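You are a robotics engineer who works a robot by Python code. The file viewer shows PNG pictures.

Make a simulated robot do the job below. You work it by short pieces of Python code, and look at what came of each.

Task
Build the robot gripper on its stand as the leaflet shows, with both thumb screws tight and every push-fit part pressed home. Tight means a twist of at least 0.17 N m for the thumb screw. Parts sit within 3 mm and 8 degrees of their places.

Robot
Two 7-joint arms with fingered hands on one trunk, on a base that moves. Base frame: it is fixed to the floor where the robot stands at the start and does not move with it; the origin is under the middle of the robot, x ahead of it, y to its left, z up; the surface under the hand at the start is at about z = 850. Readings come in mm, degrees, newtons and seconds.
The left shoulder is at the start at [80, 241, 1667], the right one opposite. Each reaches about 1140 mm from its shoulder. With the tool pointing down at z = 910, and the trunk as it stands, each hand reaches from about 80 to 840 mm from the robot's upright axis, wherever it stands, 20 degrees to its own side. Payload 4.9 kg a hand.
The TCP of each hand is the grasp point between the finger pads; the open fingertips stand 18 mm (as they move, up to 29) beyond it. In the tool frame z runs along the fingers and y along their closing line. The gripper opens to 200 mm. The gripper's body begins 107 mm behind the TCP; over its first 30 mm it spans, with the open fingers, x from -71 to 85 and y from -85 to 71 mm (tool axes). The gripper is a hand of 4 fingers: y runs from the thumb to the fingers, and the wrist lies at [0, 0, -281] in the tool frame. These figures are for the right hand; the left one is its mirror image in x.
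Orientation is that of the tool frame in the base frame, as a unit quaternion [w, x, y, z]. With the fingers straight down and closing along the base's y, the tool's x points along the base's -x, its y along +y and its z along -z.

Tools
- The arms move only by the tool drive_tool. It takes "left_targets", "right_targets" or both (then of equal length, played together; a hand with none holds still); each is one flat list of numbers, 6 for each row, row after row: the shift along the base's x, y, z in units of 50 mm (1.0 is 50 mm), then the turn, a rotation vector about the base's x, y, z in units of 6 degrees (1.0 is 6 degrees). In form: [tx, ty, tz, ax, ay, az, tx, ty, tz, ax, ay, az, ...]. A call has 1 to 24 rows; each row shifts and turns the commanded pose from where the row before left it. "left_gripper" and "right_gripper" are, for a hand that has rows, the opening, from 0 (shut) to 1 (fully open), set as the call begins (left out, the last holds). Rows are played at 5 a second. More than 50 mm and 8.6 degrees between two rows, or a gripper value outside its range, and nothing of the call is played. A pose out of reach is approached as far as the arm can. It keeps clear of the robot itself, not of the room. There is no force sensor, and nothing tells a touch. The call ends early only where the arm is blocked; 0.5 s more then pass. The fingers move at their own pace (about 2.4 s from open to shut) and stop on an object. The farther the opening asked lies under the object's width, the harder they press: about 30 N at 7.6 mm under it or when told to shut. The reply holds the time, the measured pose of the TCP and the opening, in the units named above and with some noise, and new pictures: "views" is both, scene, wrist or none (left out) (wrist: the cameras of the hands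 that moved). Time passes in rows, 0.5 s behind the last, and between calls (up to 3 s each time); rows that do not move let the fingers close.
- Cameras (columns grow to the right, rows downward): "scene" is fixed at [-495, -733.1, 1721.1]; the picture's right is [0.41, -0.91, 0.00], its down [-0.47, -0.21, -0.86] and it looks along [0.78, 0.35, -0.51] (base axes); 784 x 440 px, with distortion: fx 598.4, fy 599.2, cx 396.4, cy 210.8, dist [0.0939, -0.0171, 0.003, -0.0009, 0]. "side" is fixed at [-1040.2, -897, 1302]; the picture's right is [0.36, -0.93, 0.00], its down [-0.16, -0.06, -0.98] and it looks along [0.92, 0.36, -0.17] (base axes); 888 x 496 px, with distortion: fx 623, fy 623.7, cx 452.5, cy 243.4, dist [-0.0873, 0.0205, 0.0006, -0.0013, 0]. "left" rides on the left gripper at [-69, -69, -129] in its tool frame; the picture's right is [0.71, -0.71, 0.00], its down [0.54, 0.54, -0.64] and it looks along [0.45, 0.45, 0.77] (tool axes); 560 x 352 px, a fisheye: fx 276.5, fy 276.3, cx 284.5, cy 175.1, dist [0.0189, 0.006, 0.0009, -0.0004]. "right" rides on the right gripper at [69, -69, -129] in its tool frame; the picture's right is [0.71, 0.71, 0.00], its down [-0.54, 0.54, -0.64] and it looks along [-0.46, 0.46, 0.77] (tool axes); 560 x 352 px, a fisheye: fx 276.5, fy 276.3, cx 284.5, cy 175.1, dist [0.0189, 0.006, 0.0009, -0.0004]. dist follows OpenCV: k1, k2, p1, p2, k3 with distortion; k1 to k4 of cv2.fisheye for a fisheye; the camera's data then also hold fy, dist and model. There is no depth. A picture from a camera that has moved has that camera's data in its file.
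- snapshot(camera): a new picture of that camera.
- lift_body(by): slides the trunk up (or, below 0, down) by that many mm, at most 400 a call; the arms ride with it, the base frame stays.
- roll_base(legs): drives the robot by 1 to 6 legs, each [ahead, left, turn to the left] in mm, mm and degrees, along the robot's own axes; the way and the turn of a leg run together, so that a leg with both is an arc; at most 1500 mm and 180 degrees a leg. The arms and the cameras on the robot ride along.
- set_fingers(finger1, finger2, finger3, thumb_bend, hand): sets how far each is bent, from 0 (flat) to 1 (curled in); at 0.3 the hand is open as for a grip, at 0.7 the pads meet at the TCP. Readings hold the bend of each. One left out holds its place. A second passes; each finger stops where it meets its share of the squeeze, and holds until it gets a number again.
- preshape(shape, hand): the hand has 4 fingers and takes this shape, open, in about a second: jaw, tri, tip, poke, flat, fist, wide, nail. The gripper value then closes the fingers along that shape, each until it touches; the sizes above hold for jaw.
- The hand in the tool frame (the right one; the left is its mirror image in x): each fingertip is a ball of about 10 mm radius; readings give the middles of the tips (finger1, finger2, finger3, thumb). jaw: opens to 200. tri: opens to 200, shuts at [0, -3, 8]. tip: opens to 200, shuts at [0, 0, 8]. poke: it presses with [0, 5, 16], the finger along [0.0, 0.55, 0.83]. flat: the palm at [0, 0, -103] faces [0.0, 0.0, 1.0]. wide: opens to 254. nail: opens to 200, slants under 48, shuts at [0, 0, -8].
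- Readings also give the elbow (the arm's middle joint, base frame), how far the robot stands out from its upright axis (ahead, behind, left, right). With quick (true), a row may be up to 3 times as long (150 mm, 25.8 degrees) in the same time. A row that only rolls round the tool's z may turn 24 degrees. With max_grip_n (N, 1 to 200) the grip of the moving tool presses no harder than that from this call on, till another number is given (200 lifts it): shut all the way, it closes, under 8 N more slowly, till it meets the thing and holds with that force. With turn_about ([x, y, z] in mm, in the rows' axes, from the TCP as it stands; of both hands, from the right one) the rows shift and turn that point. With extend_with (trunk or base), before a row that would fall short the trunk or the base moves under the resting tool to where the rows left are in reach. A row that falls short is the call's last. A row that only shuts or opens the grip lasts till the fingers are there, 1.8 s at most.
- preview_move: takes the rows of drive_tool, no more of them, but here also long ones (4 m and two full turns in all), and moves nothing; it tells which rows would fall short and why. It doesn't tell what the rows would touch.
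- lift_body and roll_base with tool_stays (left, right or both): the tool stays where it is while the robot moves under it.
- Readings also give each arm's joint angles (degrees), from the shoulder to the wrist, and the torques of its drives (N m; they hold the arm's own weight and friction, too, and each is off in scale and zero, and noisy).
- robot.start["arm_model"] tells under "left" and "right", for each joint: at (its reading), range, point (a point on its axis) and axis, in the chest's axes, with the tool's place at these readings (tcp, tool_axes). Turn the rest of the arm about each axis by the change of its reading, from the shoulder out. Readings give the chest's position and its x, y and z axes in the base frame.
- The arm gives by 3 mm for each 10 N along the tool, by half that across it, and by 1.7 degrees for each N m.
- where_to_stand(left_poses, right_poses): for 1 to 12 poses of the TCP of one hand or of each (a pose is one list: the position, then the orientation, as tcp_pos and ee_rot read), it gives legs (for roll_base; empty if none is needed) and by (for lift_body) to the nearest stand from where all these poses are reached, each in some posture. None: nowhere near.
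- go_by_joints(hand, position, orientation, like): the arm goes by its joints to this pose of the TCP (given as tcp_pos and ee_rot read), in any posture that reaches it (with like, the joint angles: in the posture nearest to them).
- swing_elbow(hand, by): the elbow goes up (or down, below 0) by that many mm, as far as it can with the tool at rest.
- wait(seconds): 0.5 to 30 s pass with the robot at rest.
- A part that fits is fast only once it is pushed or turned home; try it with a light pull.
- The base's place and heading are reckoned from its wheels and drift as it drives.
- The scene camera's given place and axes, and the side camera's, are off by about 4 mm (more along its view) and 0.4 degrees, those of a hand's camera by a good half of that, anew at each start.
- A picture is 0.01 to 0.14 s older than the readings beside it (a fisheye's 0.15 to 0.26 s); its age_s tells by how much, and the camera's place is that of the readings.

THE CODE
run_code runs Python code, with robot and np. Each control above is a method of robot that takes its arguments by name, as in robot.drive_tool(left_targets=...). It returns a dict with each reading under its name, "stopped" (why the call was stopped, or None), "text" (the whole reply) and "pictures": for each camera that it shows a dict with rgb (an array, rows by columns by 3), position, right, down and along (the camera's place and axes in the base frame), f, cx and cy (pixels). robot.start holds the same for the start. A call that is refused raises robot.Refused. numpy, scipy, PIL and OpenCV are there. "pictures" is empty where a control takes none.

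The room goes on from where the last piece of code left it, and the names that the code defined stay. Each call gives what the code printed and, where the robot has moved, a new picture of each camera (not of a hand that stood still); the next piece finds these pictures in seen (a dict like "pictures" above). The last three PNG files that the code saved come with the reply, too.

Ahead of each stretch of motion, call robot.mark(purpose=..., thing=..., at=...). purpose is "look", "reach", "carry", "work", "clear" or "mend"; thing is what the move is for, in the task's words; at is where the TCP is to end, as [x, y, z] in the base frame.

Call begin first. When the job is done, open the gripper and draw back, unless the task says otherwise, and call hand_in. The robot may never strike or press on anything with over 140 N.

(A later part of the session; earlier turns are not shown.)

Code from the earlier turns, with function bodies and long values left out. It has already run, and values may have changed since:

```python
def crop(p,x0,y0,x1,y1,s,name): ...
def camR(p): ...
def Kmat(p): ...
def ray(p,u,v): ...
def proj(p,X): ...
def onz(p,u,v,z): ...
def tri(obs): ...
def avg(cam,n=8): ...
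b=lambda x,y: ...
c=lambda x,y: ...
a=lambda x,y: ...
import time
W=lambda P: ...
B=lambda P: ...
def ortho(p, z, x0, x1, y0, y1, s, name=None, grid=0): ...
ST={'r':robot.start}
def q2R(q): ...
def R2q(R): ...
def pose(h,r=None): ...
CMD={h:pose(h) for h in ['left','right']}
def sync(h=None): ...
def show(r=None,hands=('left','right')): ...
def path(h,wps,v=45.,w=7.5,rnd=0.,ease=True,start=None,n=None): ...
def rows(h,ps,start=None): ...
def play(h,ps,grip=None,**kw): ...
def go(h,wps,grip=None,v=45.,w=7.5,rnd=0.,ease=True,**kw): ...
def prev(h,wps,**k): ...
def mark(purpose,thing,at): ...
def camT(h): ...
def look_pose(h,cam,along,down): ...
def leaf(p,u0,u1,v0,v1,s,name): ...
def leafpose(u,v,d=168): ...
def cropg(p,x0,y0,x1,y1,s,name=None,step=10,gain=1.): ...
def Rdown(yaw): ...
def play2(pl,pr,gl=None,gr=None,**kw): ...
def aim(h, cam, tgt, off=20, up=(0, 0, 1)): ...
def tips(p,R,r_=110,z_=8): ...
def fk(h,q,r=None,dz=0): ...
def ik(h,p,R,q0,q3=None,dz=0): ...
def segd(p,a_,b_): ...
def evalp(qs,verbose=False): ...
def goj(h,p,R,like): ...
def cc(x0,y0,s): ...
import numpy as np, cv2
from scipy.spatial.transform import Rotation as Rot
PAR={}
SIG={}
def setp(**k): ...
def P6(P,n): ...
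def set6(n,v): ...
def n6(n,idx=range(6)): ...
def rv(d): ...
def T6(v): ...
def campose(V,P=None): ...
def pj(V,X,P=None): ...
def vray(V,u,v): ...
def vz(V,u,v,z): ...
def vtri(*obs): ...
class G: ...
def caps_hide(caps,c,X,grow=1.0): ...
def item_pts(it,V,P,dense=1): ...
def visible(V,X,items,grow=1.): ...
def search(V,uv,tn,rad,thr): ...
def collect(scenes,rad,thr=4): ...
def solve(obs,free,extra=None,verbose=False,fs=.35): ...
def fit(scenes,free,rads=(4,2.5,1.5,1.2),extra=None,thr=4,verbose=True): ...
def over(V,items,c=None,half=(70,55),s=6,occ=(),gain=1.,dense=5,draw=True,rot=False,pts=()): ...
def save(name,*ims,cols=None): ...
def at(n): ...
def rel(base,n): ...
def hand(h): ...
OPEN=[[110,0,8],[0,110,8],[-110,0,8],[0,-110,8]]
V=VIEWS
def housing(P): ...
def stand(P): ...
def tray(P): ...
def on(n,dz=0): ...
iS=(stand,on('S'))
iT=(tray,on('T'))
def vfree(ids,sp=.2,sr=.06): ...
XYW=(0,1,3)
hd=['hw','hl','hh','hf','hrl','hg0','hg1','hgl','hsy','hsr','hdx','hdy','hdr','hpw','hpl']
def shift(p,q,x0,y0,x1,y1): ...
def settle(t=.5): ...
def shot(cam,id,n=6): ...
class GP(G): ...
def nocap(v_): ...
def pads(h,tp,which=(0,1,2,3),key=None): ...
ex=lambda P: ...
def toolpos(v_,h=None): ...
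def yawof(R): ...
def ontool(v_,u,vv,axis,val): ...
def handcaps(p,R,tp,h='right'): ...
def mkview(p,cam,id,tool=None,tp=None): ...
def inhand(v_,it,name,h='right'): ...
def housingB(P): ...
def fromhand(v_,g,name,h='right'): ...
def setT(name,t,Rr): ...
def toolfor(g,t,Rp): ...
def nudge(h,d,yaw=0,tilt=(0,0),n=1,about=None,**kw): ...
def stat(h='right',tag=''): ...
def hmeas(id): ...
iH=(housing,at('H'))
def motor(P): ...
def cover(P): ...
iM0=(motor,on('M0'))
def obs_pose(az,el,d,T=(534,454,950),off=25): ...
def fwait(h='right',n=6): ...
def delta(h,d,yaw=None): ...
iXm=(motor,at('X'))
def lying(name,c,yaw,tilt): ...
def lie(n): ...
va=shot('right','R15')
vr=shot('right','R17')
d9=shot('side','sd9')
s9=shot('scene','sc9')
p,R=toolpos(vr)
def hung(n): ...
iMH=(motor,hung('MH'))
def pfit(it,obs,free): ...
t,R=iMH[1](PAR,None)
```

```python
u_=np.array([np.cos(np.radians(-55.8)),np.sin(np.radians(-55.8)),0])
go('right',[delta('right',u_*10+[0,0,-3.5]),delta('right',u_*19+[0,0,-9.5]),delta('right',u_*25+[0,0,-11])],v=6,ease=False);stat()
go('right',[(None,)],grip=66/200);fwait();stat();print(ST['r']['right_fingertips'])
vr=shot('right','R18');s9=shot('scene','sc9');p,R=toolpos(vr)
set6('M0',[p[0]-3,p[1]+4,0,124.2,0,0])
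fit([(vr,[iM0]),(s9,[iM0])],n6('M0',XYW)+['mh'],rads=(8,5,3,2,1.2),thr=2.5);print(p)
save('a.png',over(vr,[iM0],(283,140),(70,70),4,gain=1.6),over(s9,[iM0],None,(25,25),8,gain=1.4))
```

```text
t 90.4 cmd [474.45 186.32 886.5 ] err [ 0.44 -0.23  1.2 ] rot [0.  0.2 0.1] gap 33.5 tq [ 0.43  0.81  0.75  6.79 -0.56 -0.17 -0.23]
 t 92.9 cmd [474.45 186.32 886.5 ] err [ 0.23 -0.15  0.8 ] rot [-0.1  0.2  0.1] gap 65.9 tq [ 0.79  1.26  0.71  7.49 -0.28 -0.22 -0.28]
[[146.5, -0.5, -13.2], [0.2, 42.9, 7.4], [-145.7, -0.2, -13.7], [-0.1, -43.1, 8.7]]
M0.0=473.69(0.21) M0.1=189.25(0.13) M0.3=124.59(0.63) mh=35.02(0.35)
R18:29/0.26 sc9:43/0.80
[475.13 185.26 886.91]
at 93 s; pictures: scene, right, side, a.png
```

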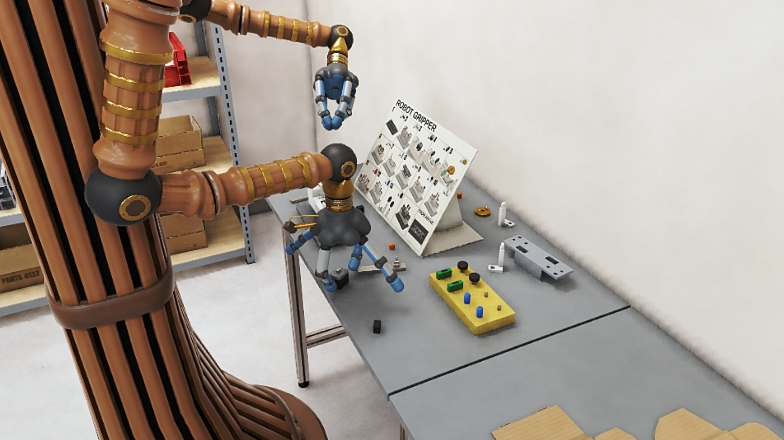

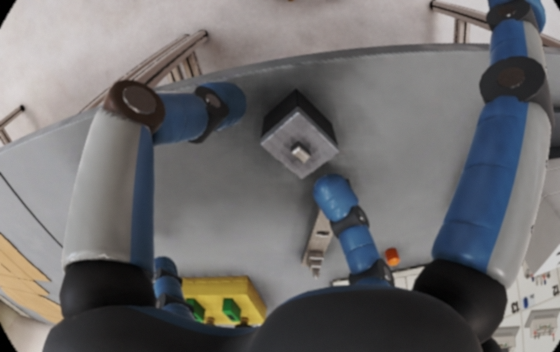

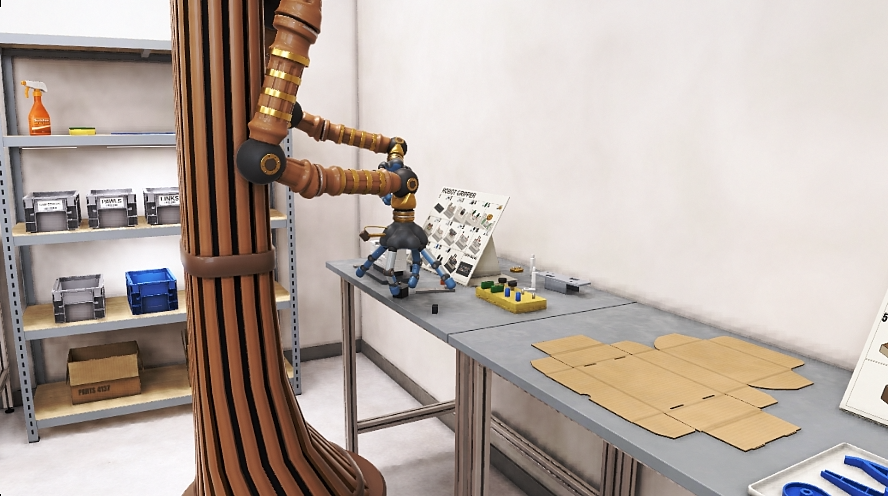

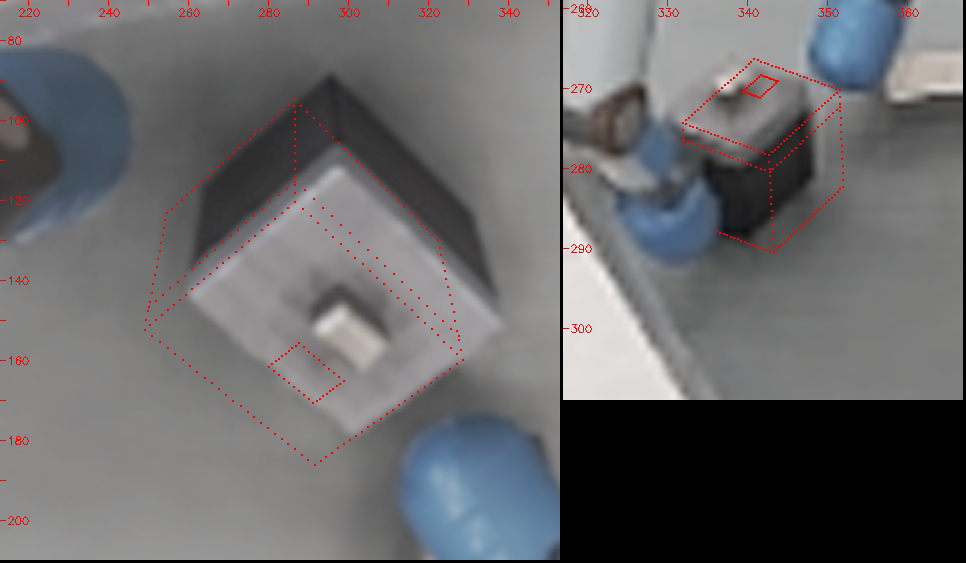

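```python
src5=r'''
import itertools
def grads(V):
    if 'gx' not in V:
        im=cv2.GaussianBlur(V['rgb'].astype(np.float32),(0,0),.8);V['gx']=cv2.Sobel(im,cv2.CV_32F,1,0)/8;V['gy']=cv2.Sobel(im,cv2.CV_32F,0,1)/8
    return V['gx'],V['gy']
def coarse(scenes,rng):
    names=list(rng);x0=[PAR.get(n,0.) for n in names];pre=[]
    for sc in scenes:
        V,items=sc[:2];occ=list(items)+list(sc[2] if len(sc)>2 else []);it=items[0]
        t,R=it[1](PAR,V);X,T=item_pts(it,V,PAR,2);m=visible(V,X,occ)
        if m.any(): pre.append((V,it,(X[m]-t)@R,T[m]@R))
    best=(-1,None)
    for d in itertools.product(*[np.arange(-rng[n][0],rng[n][0]+1e-6,rng[n][1]) for n in names]):
        P=dict(PAR);P.update({n:a+b for n,a,b in zip(names,x0,d)});s=0
        for V,it,Xl,Tl in pre:
            t,R=it[1](P,V);X=Xl@R.T+t;q=pj(V,np.stack([X,X+.2*Tl@R.T]),P);tn=q[1]-q[0];tn/=np.linalg.norm(tn,axis=1)[:,None]+1e-12
            gx,gy=grads(V);u=q[0].astype(np.float32)[None];g=cv2.remap(gy,u[...,0],u[...,1],1)[0]*tn[:,:1]-cv2.remap(gx,u[...,0],u[...,1],1)[0]*tn[:,1:]
            s+=np.sqrt(np.sqrt((g**2).mean(1))).sum()
        if s>best[0]: best=(s,P)
    PAR.update(best[1])
def xy(n,r=8,s=1.,yaw=None): 
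    d={n+'.0':(r,s),n+'.1':(r,s)}
    if yaw: d[n+'.3']=yaw
    return d
'''
open('vis2.py','a').write(src5);exec(src5)
setp(mh=34);coarse([(vr,[iM0])],xy('M0',10))
fit([(vr,[iM0]),(s9,[iM0])],n6('M0',XYW)+['mh','mc','msh','msx','msy'],rads=(2,1.2),thr=2.5)
m_=P6(PAR,'M0');d_=np.r_[m_[:2]-p[:2],0];print(m_,d_)
save('a.png',over(vr,[iM0],(283,140),(70,70),4,gain=1.6),over(s9,[iM0],None,(25,25),8,gain=1.4))
tg=(CMD['right'][0]+d_+[0,0,1],Rdown(m_[3]-180));ps=path('right',[(CMD['right'][0]+d_+[0,0,2],rv([0,0,-10])@CMD['right'][1]),tg])
print(robot.preview_move(right_targets=rows('right',ps))['text'])
```

```text
M0.0=469.48(0.17) M0.1=196.12(0.06) M0.3=124.75(0.39) mh=34.29(0.28) mc=6.90(0.33) msh=6.37(0.25) msx=2.68(0.15) msy=4.93(0.15)
R18:54/0.18 sc9:46/0.41
[469.48 196.12   0.   124.75   0.     0.  ] [-5.65 10.86  0.  ]
every row is in reach
right fingertips at the last pose, as now bent (base frame): [[631.0, -164.0, 900.0], [481.0, -193.0, 880.0], [340.0, -137.0, 901.0], [489.0, -107.0, 880.0]]
at 93 s; pictures: scene, side, a.png
```

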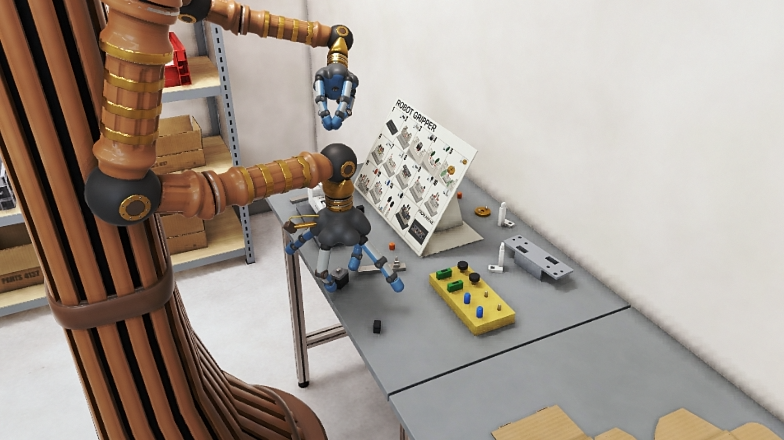

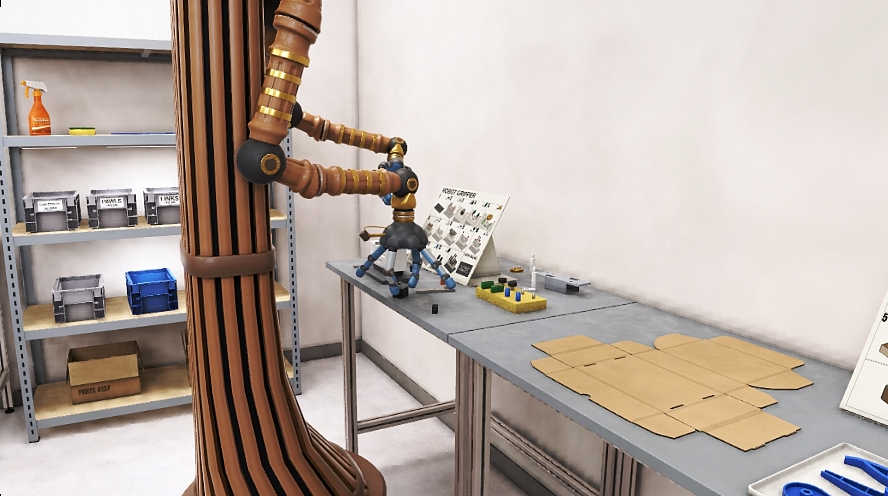

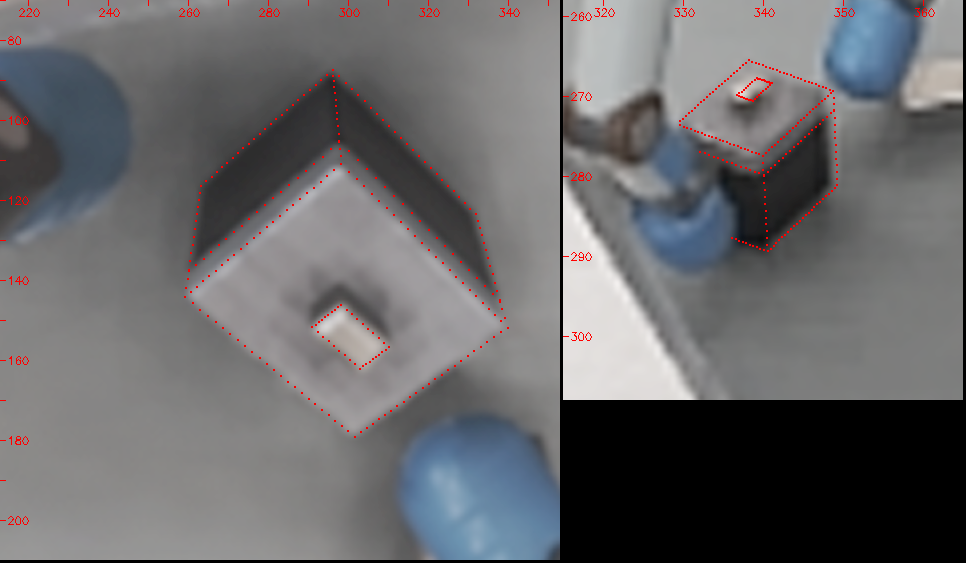

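```python
mark('reach','motor',[469.5,196.1,883])
play('right',ps);settle();stat()
def see(id,items,free,rng=None,occ=(),extra_views=(),cam='right',rads=(2.5,1.5,1.2),thr=3,verbose=True):
    v_=shot(cam,id);sc=[(v_,items,occ)]+list(extra_views)
    if rng: coarse(sc[:1],rng)
    fit(sc,free,rads=rads,thr=thr,verbose=verbose);return v_
vr=see('R19',[iM0],n6('M0',XYW),xy('M0',4));p,R=toolpos(vr);m_=P6(PAR,'M0');print(p,yawof(R))
d_=np.r_[m_[:2]-p[:2],883-p[2]];print(d_);assert np.abs(d_[:2]).max()<5
go('right',[delta('right',d_,m_[3]-180-yawof(R))]);go('right',[(None,)],grip=0,max_grip_n=12);fwait();stat();print(ST['r']['right_fingertips'])
mark('carry','motor',[534,454,950])
nudge('right',[0,0,12],n=2);settle()
vr=shot('right','R20');p,R=toolpos(vr);set6('X',[p[0],p[1],p[2]-32,yawof(R),0,0]);coarse([(vr,[iXm])],xy('X',3))
fit([(vr,[iXm])],n6('X'),rads=(2.5,1.5,1.2),thr=3);inhand(vr,iXm,'gM');stat()
save('a.png',over(vr,[iXm,pads('right',ST['r']['right_fingertips'],(1,3))],(283,150),(70,70),5,gain=1.6))
```

```text
t 96.5 cmd [468.81 197.19 887.5 ] err [-1.25 -0.02 -0.1 ] rot [-0.   0.3 -0.1] gap 65.9 tq [ 0.41  0.54  0.62  7.22 -0.24 -0.13 -0.31]
M0.0=469.98(0.08) M0.1=196.56(0.09) M0.3=125.43(0.49)
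R19:49/0.24
[470.58 196.2  886.48] -55.280813281597354
[-0.61  0.36 -3.48]
 t 100.8 cmd [468.2  197.55 884.02] err [-1.15 -1.33 -0.22] rot [-0.2  0.3 -0.3] gap 26.3 tq [ 0.67  1.29  0.76  7.37 -0.34 -0.04 -0.29]
[[115.7, 0.2, 6.1], [-0.1, 24.4, 8.1], [-115.8, 0.3, 5.7], [-0.2, -20.4, 8.0]]
X.0=470.82(0.19) X.1=193.19(0.46) X.2=861.78(0.46) X.3=-54.29(0.53) X.4=-0.27(0.47) X.5=-0.23(0.39)
R20:42/0.17
gM [  3.29   0.09 -33.52   0.56   0.35  -0.42]
 t 102.2 cmd [468.2  197.55 896.02] err [-1.13 -1.83  0.78] rot [-0.   0.4 -0.3] gap 25.7 tq [ 0.57  0.74  0.7   7.9  -0.26 -0.12 -0.27]
at 102 s; pictures: scene, right, side, a.png
```

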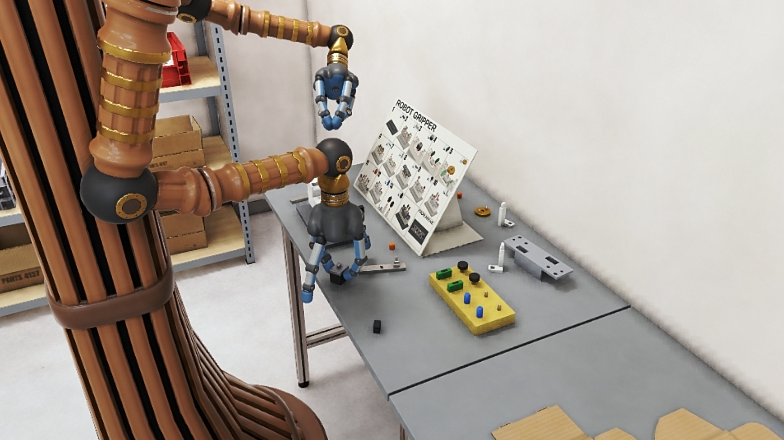

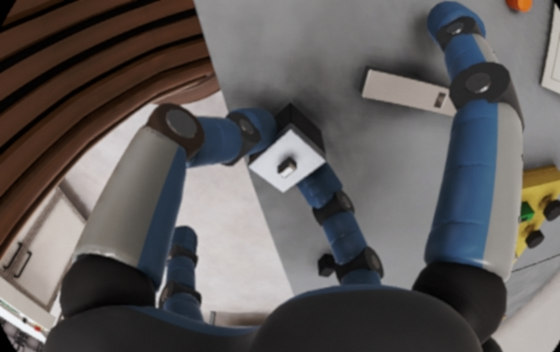

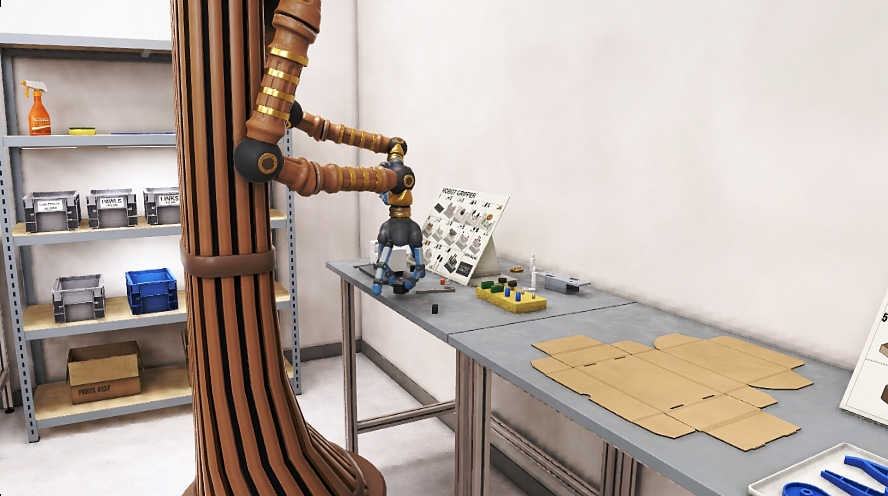

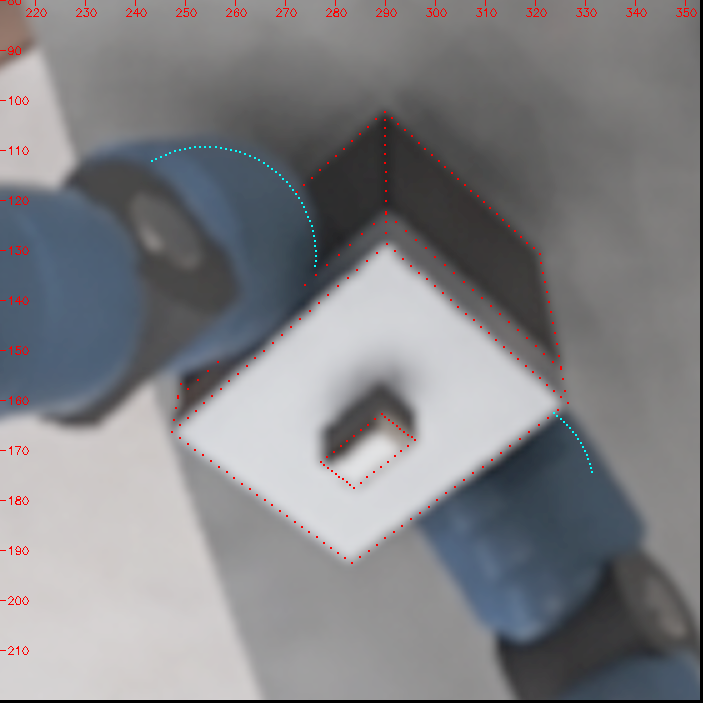

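```python
def HP(x=0,y=0,z=0,yaw=0):
    t,R=T6(P6(PAR,'H'));return t+R@np.array([x,y,z],float),R@rv([0,0,yaw])
LASTL=['L12']
def shots(tag,h='right'):
    vr=shot('right','R'+tag,6);vl=shot('left','L'+tag,10)
    if h=='right': set6('v_L'+tag,P6(PAR,'v_'+LASTL[0]));LASTL[0]='L'+tag
    return vr,vl
def relH(n):
    t,R=T6(P6(PAR,'H'));a_,b_=T6(P6(PAR,n));setT('_r',(a_-t)@R,R.T@b_);return P6(PAR,'_r')
def hover(tag,model,g,static,rng=2,free=range(6),rads=(2,1.5,1.2),thr=3,h='right',prior=None,dims=()):
    vr,vl=shots(tag,h);it=(model,at('X'));own=vr if h=='right' else vl
    vf=vfree([vr['id'],vl['id']],1.5,.15);fromhand(own,g,'X',h)
    fit([(vr,static,[it]),(vl,static,[it])],vf,rads=(3.5,1.5),verbose=False);fromhand(own,g,'X',h)
    if rng: coarse([(vr,[it],static),(vl,[it],static)],xy('X',rng,.5))
    for n in n6('X'): SIG.pop(n,None)
    for i,s in (prior or {}).items(): SIG['X.%d'%i]=(PAR['X.%d'%i],s)
    fit([(vr,static+[it]),(vl,static+[it])],vf+n6('X',free)+list(dims),rads=rads,thr=thr)
    for n in n6('X'): SIG.pop(n,None)
    inhand(own,it,g,h);print('rel to housing',relH('X'));return vr,vl,it
pg,Rg=toolfor('gM',*HP(0,0,PAR['hf']+3));print(pg,yawof(Rg))
go('right',[([480,230,1005],Rdown(-35)),([520,380,1005],Rg),([pg[0],pg[1],1000],),(pg,)],rnd=.8);settle();stat()
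vr,vl,it=hover('21',motor,'gM',[iH,iS])
save('a.png',over(vr,[it,iH],(283,140),(75,70),5,gain=1.4),over(vl,[it,iH],HP(0,0,55)[0],(40,35),10,rot=True))
```

```text
[530.83 454.78 955.15] -1.2530317110239035
 t 105.3 cmd [530.83 454.78 955.15] err [-0.83  0.25 -1.65] rot [ 0.1  0.2 -0.1] gap 25.7 tq [ 1.01 17.8   3.4   8.33 -0.35  0.07 -0.33]
v_R21.0=-0.50(0.28) v_R21.1=1.11(0.27) v_R21.2=-0.08(0.20) v_R21.3=0.15(0.09) v_R21.4=0.03(0.08) v_R21.5=0.12(0.06) v_L21.0=1.90(0.69) v_L21.1=0.61(0.57) v_L21.2=-1.48(0.65) v_L21.3=-0.04(0.08) v_L21.4=-0.03(0.13) v_L21.5=0.06(0.09) X.0=531.79(0.29) X.1=456.25(0.16) X.2=920.20(0.17) X.3=-1.58(0.45) X.4=-0.80(0.28) X.5=0.95(0.48)
R21:111/0.34 R21:25/0.64 R21:41/0.11 L21:92/0.21 L21:8/0.37 L21:35/0.22
gM [  1.93   0.81 -31.51  -0.28  -0.61   0.23]
rel to housing [-2.1   1.62 36.21 -0.88 -0.82  0.94]
at 105 s; pictures: scene, right, side, a.png
```

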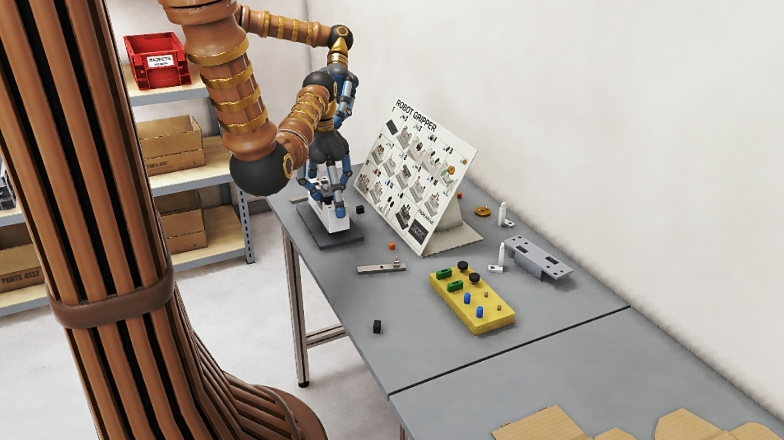

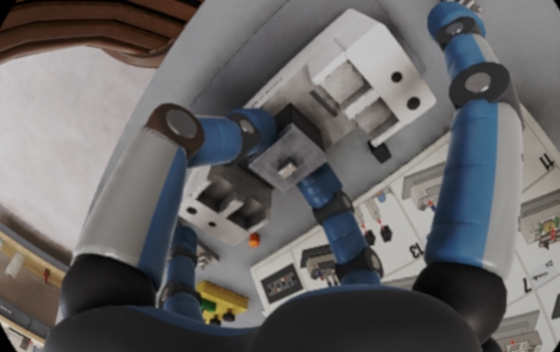

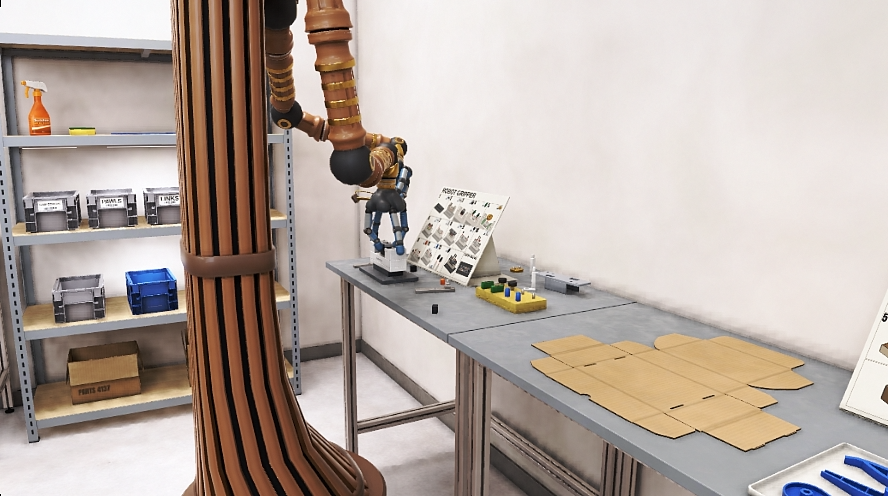

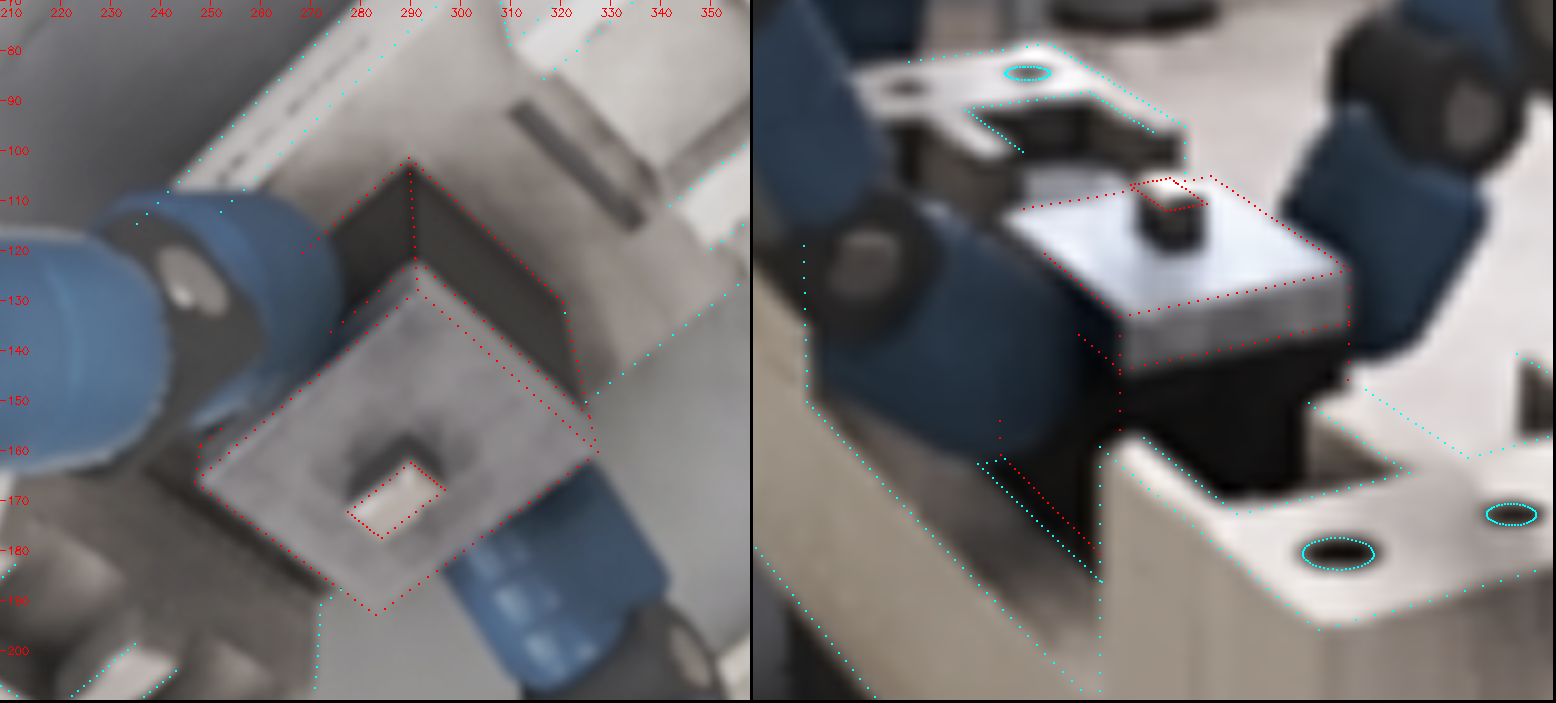

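```python
def housing(P):
    g=G();w,l,h,f,rl=P['hw'],P['hl'],P['hh'],P['hf'],P['hrl'];g0,g1,gl,gz=P['hg0'],P['hg1'],P['hgl'],P['hgz']
    g.solid(-w,w,-l+1,l-1,0,f)
    for s in(1,-1):
        a_,b_=sorted([s*rl,s*(l-1)]);g.solid(-w,w,a_,b_,0,gz)
        a2,b2=sorted([s*gl,s*(l-1)]);g.solid(-w,w,a2,b2,0,h)
        for x0,x1 in[(-w,-g1),(-g0,g0),(g1,w)]: g.solid(x0,x1,a_,b_,0,h)
        g.line((-w,s*l,h),(w,s*l,h),6,.15)
        g.line((s*w,-l,0),(s*w,l,0),14,.06);g.line((s*w,-rl,f),(s*w,rl,f),8)
        for t_ in(1,-1):
            g.line((t_*w,s*rl,h),(t_*w,s*l,h),5,.15)
            g.line((t_*g0,s*gl,h),(t_*g1,s*gl,h),3,.25)
            g.line((t_*g0,s*rl,h),(t_*g0,s*gl,h),3,.25);g.line((t_*g1,s*rl,h),(t_*g1,s*gl,h),3,.25)
            g.line((t_*w,s*rl,f),(t_*w,s*rl,h),3,.25)
            g.line((t_*g0,s*rl,gz),(t_*g1,s*rl,gz),3,.25)
            g.line((-P['hkl'],s*P['hky']+t_*P['hkw'],f),(P['hkl'],s*P['hky']+t_*P['hkw'],f),3,.25)
            g.line((t_*P['hkl'],s*P['hky']-P['hkw'],f),(t_*P['hkl'],s*P['hky']+P['hkw'],f),1,.5)
        g.circ(0,s*P['hsy'],h,P['hsr'],10);g.circ(s*P['hdx'],s*P['hdy'],h,P['hdr'],10)
    g.rect(-P['hpw'],P['hpw'],-P['hpl'],P['hpl'],f,5)
    return g
iH=(housing,at('H'));iH0=(housing,on('H0'))
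setp(hkl=11.5,hky=33,hkw=1.8,hgz=58,sw=60,sl=110,sh=12,bw=25,bl=70,bh=32,tw=50,tl=100,th=25)
V['R4']['caps']=handcaps(*V['R4']['tool']['right'],[[66,0,8],[0,66,8],[-66,0,8],[0,-64,8]]);V['R3b']['caps']=handcaps(*V['R3b']['tool']['right'],OPEN)
sc=[(V['R3b'],[iH0,iT]),(V['R2'],[iH0,iT]),(V['R4'],[iH0,iT]),(V['sc0'],[iH0,iT,iS]),(V['R9'],[iH,iS]),(V['L11'],[iH,iS]),(V['L12'],[iH]),(V['R21'],[iH,iS,it]),(V['L21'],[iH,it]),(V['L3'],[iS]),(V['sc6'],[iH,iS,iT])]
hd2=hd+['hkl','hky','hkw','hgz']
t0=time.time()
fit(sc,hd2+n6('H',(0,1,2,3))+n6('H0',XYW)+n6('X')+['zt']+vfree(['R3b','R2','R4','R9','L11','L12','R21','L21','L3'],1.3,.15),rads=(2,1.2));print(time.time()-t0)
print(relH('X'));inhand(vr,it,'gM')
save('a.png',over(vr,[it,iH],(300,130),(140,125),4,gain=1.2))
```

```text
hw=28.27(0.05) hl=90.22(0.10) hh=67.57(0.15) hf=35.17(0.16) hrl=44.92(0.07) hg0=3.70(0.06) hg1=23.46(0.07) hgl=65.70(0.08) hsy=78.95(0.10) hsr=2.61(0.04) hdx=19.00(0.08) hdy=77.91(0.10) hdr=3.59(0.05) hpw=15.14(0.06) hpl=18.17(0.08) hkl=12.13(0.10) hky=33.93(0.07) hkw=1.71(0.06) hgz=57.04(0.21) H.0=533.77(0.11) H.1=453.73(0.25) H.2=884.07(0.21) H.3=-0.68(0.07) H0.0=593.00(0.11) H0.1=41.04(0.16) H0.3=5.22(0.06) X.0=531.65(0.33) X.1=455.34(0.29) X.2=920.72(0.24) X.3=-1.54(0.46) X.4=-0.91(0.28) X.5=0.90(0.49) zt=851.19(0.09) v_R3b.0=-0.08(0.29) v_R3b.1=-0.86(0.36) v_R3b.2=0.54(0.31) v_R3b.3=0.09(0.08) v_R3b.4=0.18(0.06) v_R3b.5=0.01(0.07) v_R2.0=-1.47(0.42) v_R2.1=0.56(0.46) v_R2.2=1.10(0.41) v_R2.3=0.15(0.08) v_R2.4=0.23(0.07) v_R2.5=0.05(0.06) v_R4.0=-1.54(0.24) v_R4.1=-0.53(0.41) v_R4.2=0.26(0.26) v_R4.3=-0.06(0.08) v_R4.4=0.06(0.07) v_R4.5=0.12(0.07) v_R9.0=-1.31(0.38) v_R9.1=0.14(0.51) v_R9.2=-1.23(0.26) v_R9.3=-0.01(0.10) v_R9.4=-0.08(0.09) v_R9.5=-0.06(0.07) v_L11.0=-0.69(0.60) v_L11.1=0.03(0.58) v_L11.2=1.17(0.46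) v_L11.3=-0.12(0.06) v_L11.4=0.05(0.11) v_L11.5=0.03(0.09) v_L12.0=1.49(0.64) v_L12.1=-0.89(0.60) v_L12.2=-1.13(0.62) v_L12.3=-0.07(0.07) v_L12.4=-0.06(0.11) v_L12.5=0.02(0.09) v_R21.0=-0.76(0.32) v_R21.1=0.41(0.41) v_R21.2=0.13(0.28) v_R21.3=0.03(0.09) v_R21.4=-0.01(0.09) v_R21.5=0.18(0.08) v_L21.0=1.71(0.68) v_L21.1=-0.55(0.65) v_L21.2=-1.07(0.67) v_L21.3=-0.03(0.08) v_L21.4=0.00(0.13) v_L21.5=0.06(0.10) v_L3.0=2.00(0.44) v_L3.1=-1.10(0.34) v_L3.2=-1.54(0.49) v_L3.3=-0.05(0.10) v_L3.4=-0.10(0.11) v_L3.5=-0.02(0.07)
R3b:185/0.17 R3b:36/0.13 R2:185/0.20 R2:64/0.23 R4:164/0.17 R4:31/0.22 sc0:182/0.15 sc0:61/0.15 sc0:126/0.09 R9:158/0.17 R9:31/0.17 L11:83/0.19 L11:47/0.22 L12:163/0.18 R21:135/0.27 R21:27/0.60 R21:39/0.11 L21:96/0.17 L21:32/0.25 L3:99/0.14 sc6:155/0.16 sc6:69/0.21 sc6:66/0.16
51.38958168029785
[-2.14  1.58 36.66 -0.86 -0.92  0.89]
gM [  1.88   0.87 -31.4   -0.3   -0.6    0.22]
at 105 s; pictures: a.png
```

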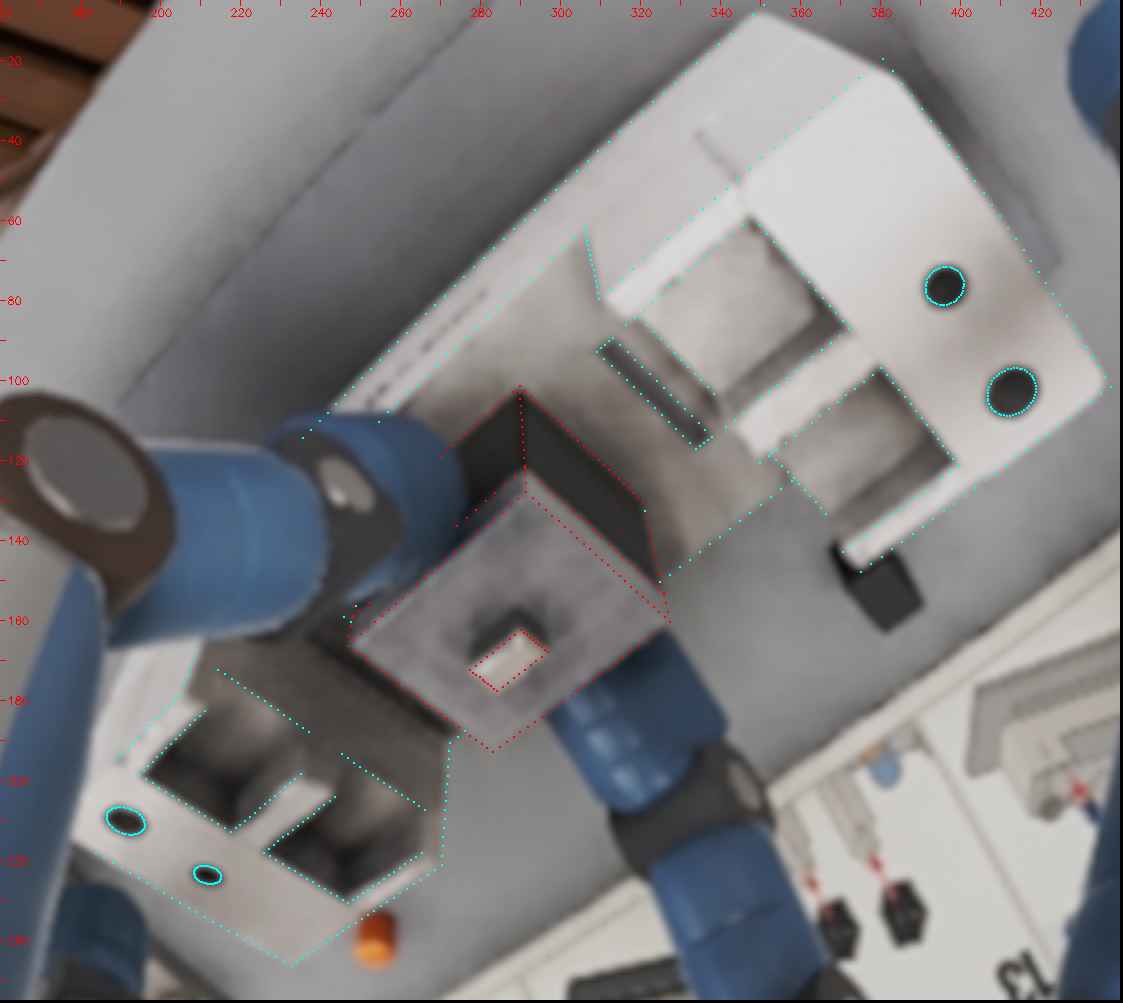

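```python
def correct(t,R,h='right',gain_t=.7,n=1,name='X',dz=None):
    a_,b_=T6(P6(PAR,name));w_=np.degrees(Rot.from_matrix(R@b_.T).as_rotvec());d=t-a_
    if dz is not None:d[2]=dz
    p,Rc=CMD[h];dR=rv(w_*[gain_t,gain_t,1]);print('corr',d,w_);return (a_+d+dR@(p-a_),dR@Rc)
go('right',[correct(*HP(0,0,PAR['hf']+1.5))]);settle();stat()
vr,vl,it=hover('22',motor,'gM',[iH],rng=1)
```

```text
corr [ 2.12 -1.61  0.01] [ 0.92 -0.89  0.86]
 t 106.3 cmd [532.59 452.78 955.14] err [ 0.02  0.4  -2.04] rot [0.1 0.  0.1] gap 25.7 tq [ 0.6  17.21  3.29  8.46 -0.29 -0.2  -0.26]
v_R22.0=-0.58(0.29) v_R22.1=-0.79(0.28) v_R22.2=-0.33(0.21) v_R22.3=0.01(0.09) v_R22.4=0.03(0.09) v_R22.5=0.18(0.06) v_L22.0=1.93(0.68) v_L22.1=-0.71(0.59) v_L22.2=-1.01(0.66) v_L22.3=-0.03(0.08) v_L22.4=-0.01(0.13) v_L22.5=0.03(0.09) X.0=534.14(0.27) X.1=453.59(0.21) X.2=920.35(0.16) X.3=-0.50(0.47) X.4=0.06(0.35) X.5=0.39(0.46)
R22:134/0.26 R22:41/0.13 L22:97/0.20 L22:38/0.24
gM [  1.65   1.13 -31.57  -0.3   -0.26   0.65]
rel to housing [ 0.37 -0.13 36.28  0.18  0.06  0.39]
at 106 s; pictures: scene, right, side
```

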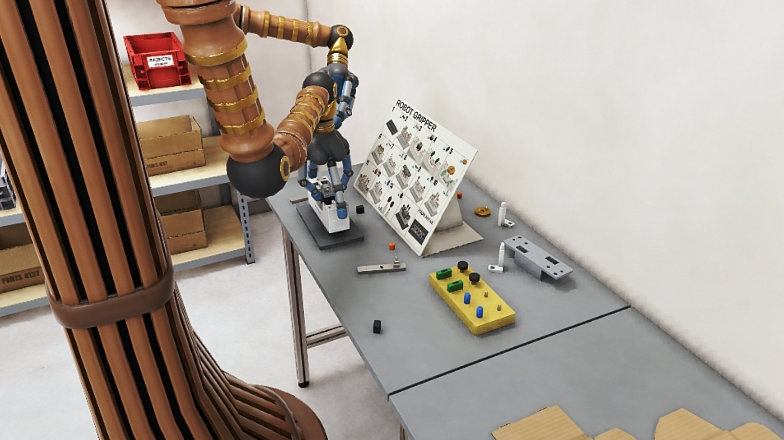

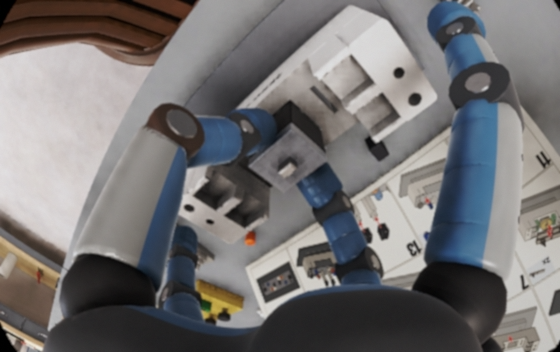

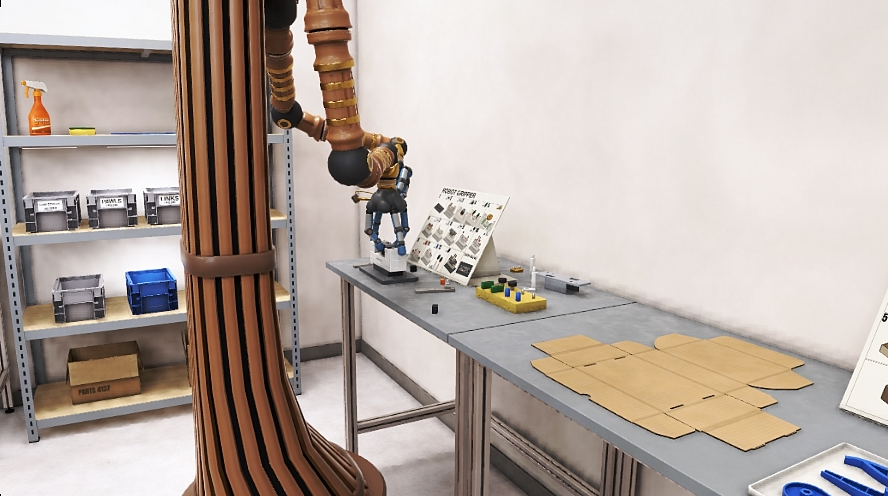

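```python
def sig(h='right'):
    r=ST['r'];p,R=pose(h);el=W(r[h+'_elbow']);return (p-CMD[h][0])[2],r[h+'_joint torques'][3]/np.hypot(*(p-el)[:2])*1000
def step(dz,h='right',dx=0,dy=0,n=None,base=None,**kw):
    nudge(h,[dx,dy,dz],n=n or max(1,int(abs(dz)/3+.5)),**kw);e,f=sig(h);b_=base or BASE[0];tp=np.array(ST['r'][h+'_fingertips'])
    print('cmdz %.1f z %.1f yield %.1f F %.1f gap %.1f xyerr %s tips %s %s'%(CMD[h][0][2],pose(h)[0][2],e-b_[0],b_[1]-f,ST['r'][h+'_finger_gap'],(pose(h)[0]-CMD[h][0])[:2],tp[1],tp[3]));return e-b_[0],b_[1]-f
BASE=[sig()]
y_,f_=step(-5,dx=-.3,dy=.1)
if y_<2: y_,f_=step(-9)
vr,vl,it=hover('23',motor,'gM',[iH],rng=1)
save('a.png',over(vr,[it,iH],(283,140),(75,70),4,gain=1.4),over(vl,[it,iH],HP(0,0,55)[0],(40,35),8,rot=True))
```

```text
cmdz 950.1 z 949.5 yield 1.4 F 1.2 gap 25.3 xyerr [-0.86  0.62] tips [-0.1 24.4  8.1] [  0.1 -19.    7.1]
cmdz 941.1 z 940.9 yield 1.8 F -0.1 gap 25.3 xyerr [-0.13  0.06] tips [-0.1 24.4  8.1] [  0.1 -19.    7.1]
v_R23.0=-1.27(0.28) v_R23.1=-0.60(0.26) v_R23.2=0.72(0.20) v_R23.3=0.03(0.09) v_R23.4=-0.12(0.09) v_R23.5=0.16(0.06) v_L23.0=1.65(0.70) v_L23.1=-0.69(0.61) v_L23.2=-1.27(0.69) v_L23.3=-0.07(0.08) v_L23.4=-0.01(0.13) v_L23.5=0.04(0.09) X.0=533.80(0.35) X.1=453.51(0.28) X.2=909.03(0.17) X.3=-1.48(0.56) X.4=-0.25(0.43) X.5=0.70(0.56)
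R23:132/0.32 R23:32/0.12 L23:108/0.18 L23:30/0.31
gM [  1.85   0.64 -31.62  -1.25  -0.6    0.89]
rel to housing [ 0.03 -0.22 24.96 -0.8  -0.26  0.69]
at 108 s; pictures: scene, right, side, a.png
```

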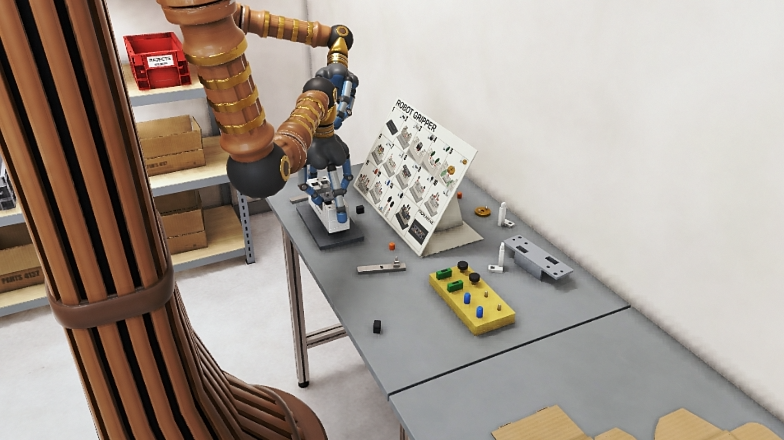

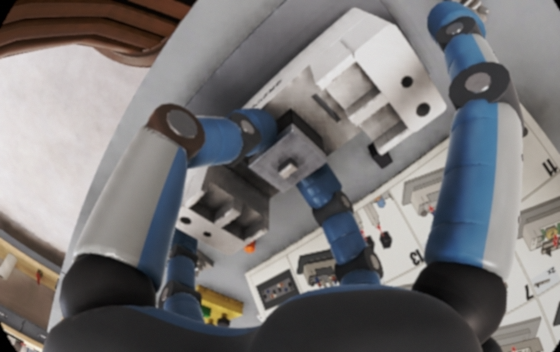

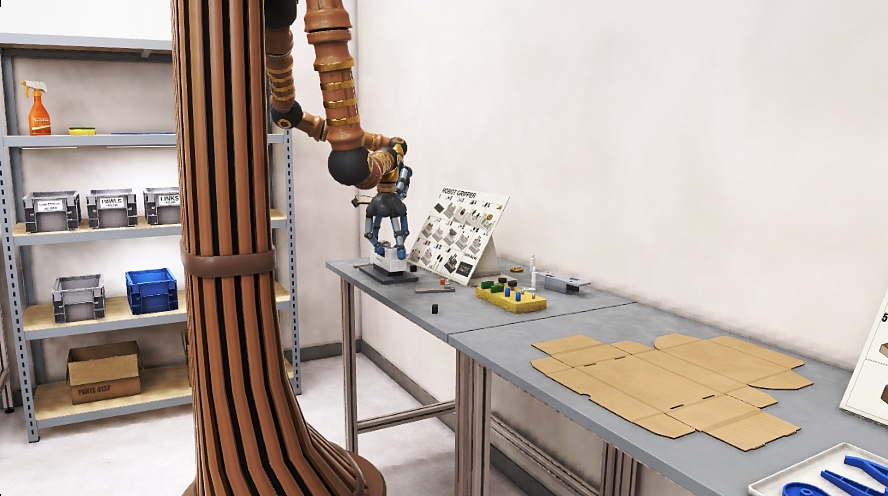

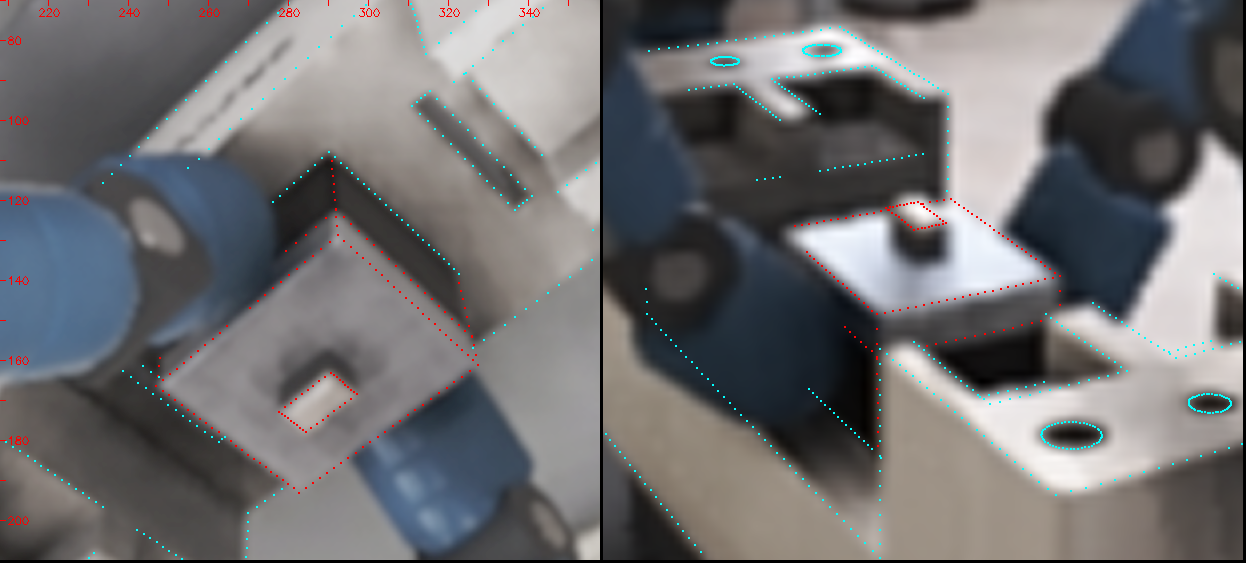

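```python
step(-3)
go('right',[(None,)],grip=38/200);fwait()
def seat(tag,model,name,static,free=(2,),zr=8,rads=(2,1.5,1.2),thr=3,dims=(),h='right'):
    vr,vl=shots(tag,h);it=(model,rel(at('H'),name));vf=vfree([vr['id'],vl['id']],1.5,.15)
    fit([(vr,static,[it]),(vl,static,[it])],vf,rads=(3.5,1.5),verbose=False)
    if zr: coarse([(vr,[it],static),(vl,[it],static)],{name+'.2':(zr,.5)})
    fit([(vr,static+[it]),(vl,static+[it])],vf+n6(name,free)+list(dims),rads=rads,thr=thr,verbose=False);print(name,P6(PAR,name),{d:round(PAR[d],2) for d in dims});return vr,vl,it
set6('M',[0,0,16,0,0,0])
vr,vl,iM=seat('24',motor,'M',[iH],(0,1,2,3));stat()
save('a.png',over(vr,[iM,iH],(283,140),(75,70),4,gain=1.4),over(vl,[iM,iH],HP(0,0,55)[0],(40,35),8,rot=True))
```

```text
cmdz 938.1 z 938.7 yield 2.6 F 3.1 gap 25.4 xyerr [-0.26  0.21] tips [-0.1 24.4  8.1] [  0.5 -19.4   8.2]
M [ 0.55  0.19 12.84  0.17  0.    0.  ] {}
 t 111.2 cmd [532.29 452.88 938.14] err [-0.12  0.98  0.26] rot [ 0.  -0.2 -0.1] gap 40.0 tq [ 0.94 15.66  3.35  6.74 -0.48  0.04 -0.26]
at 111 s; pictures: scene, right, side, a.png
```

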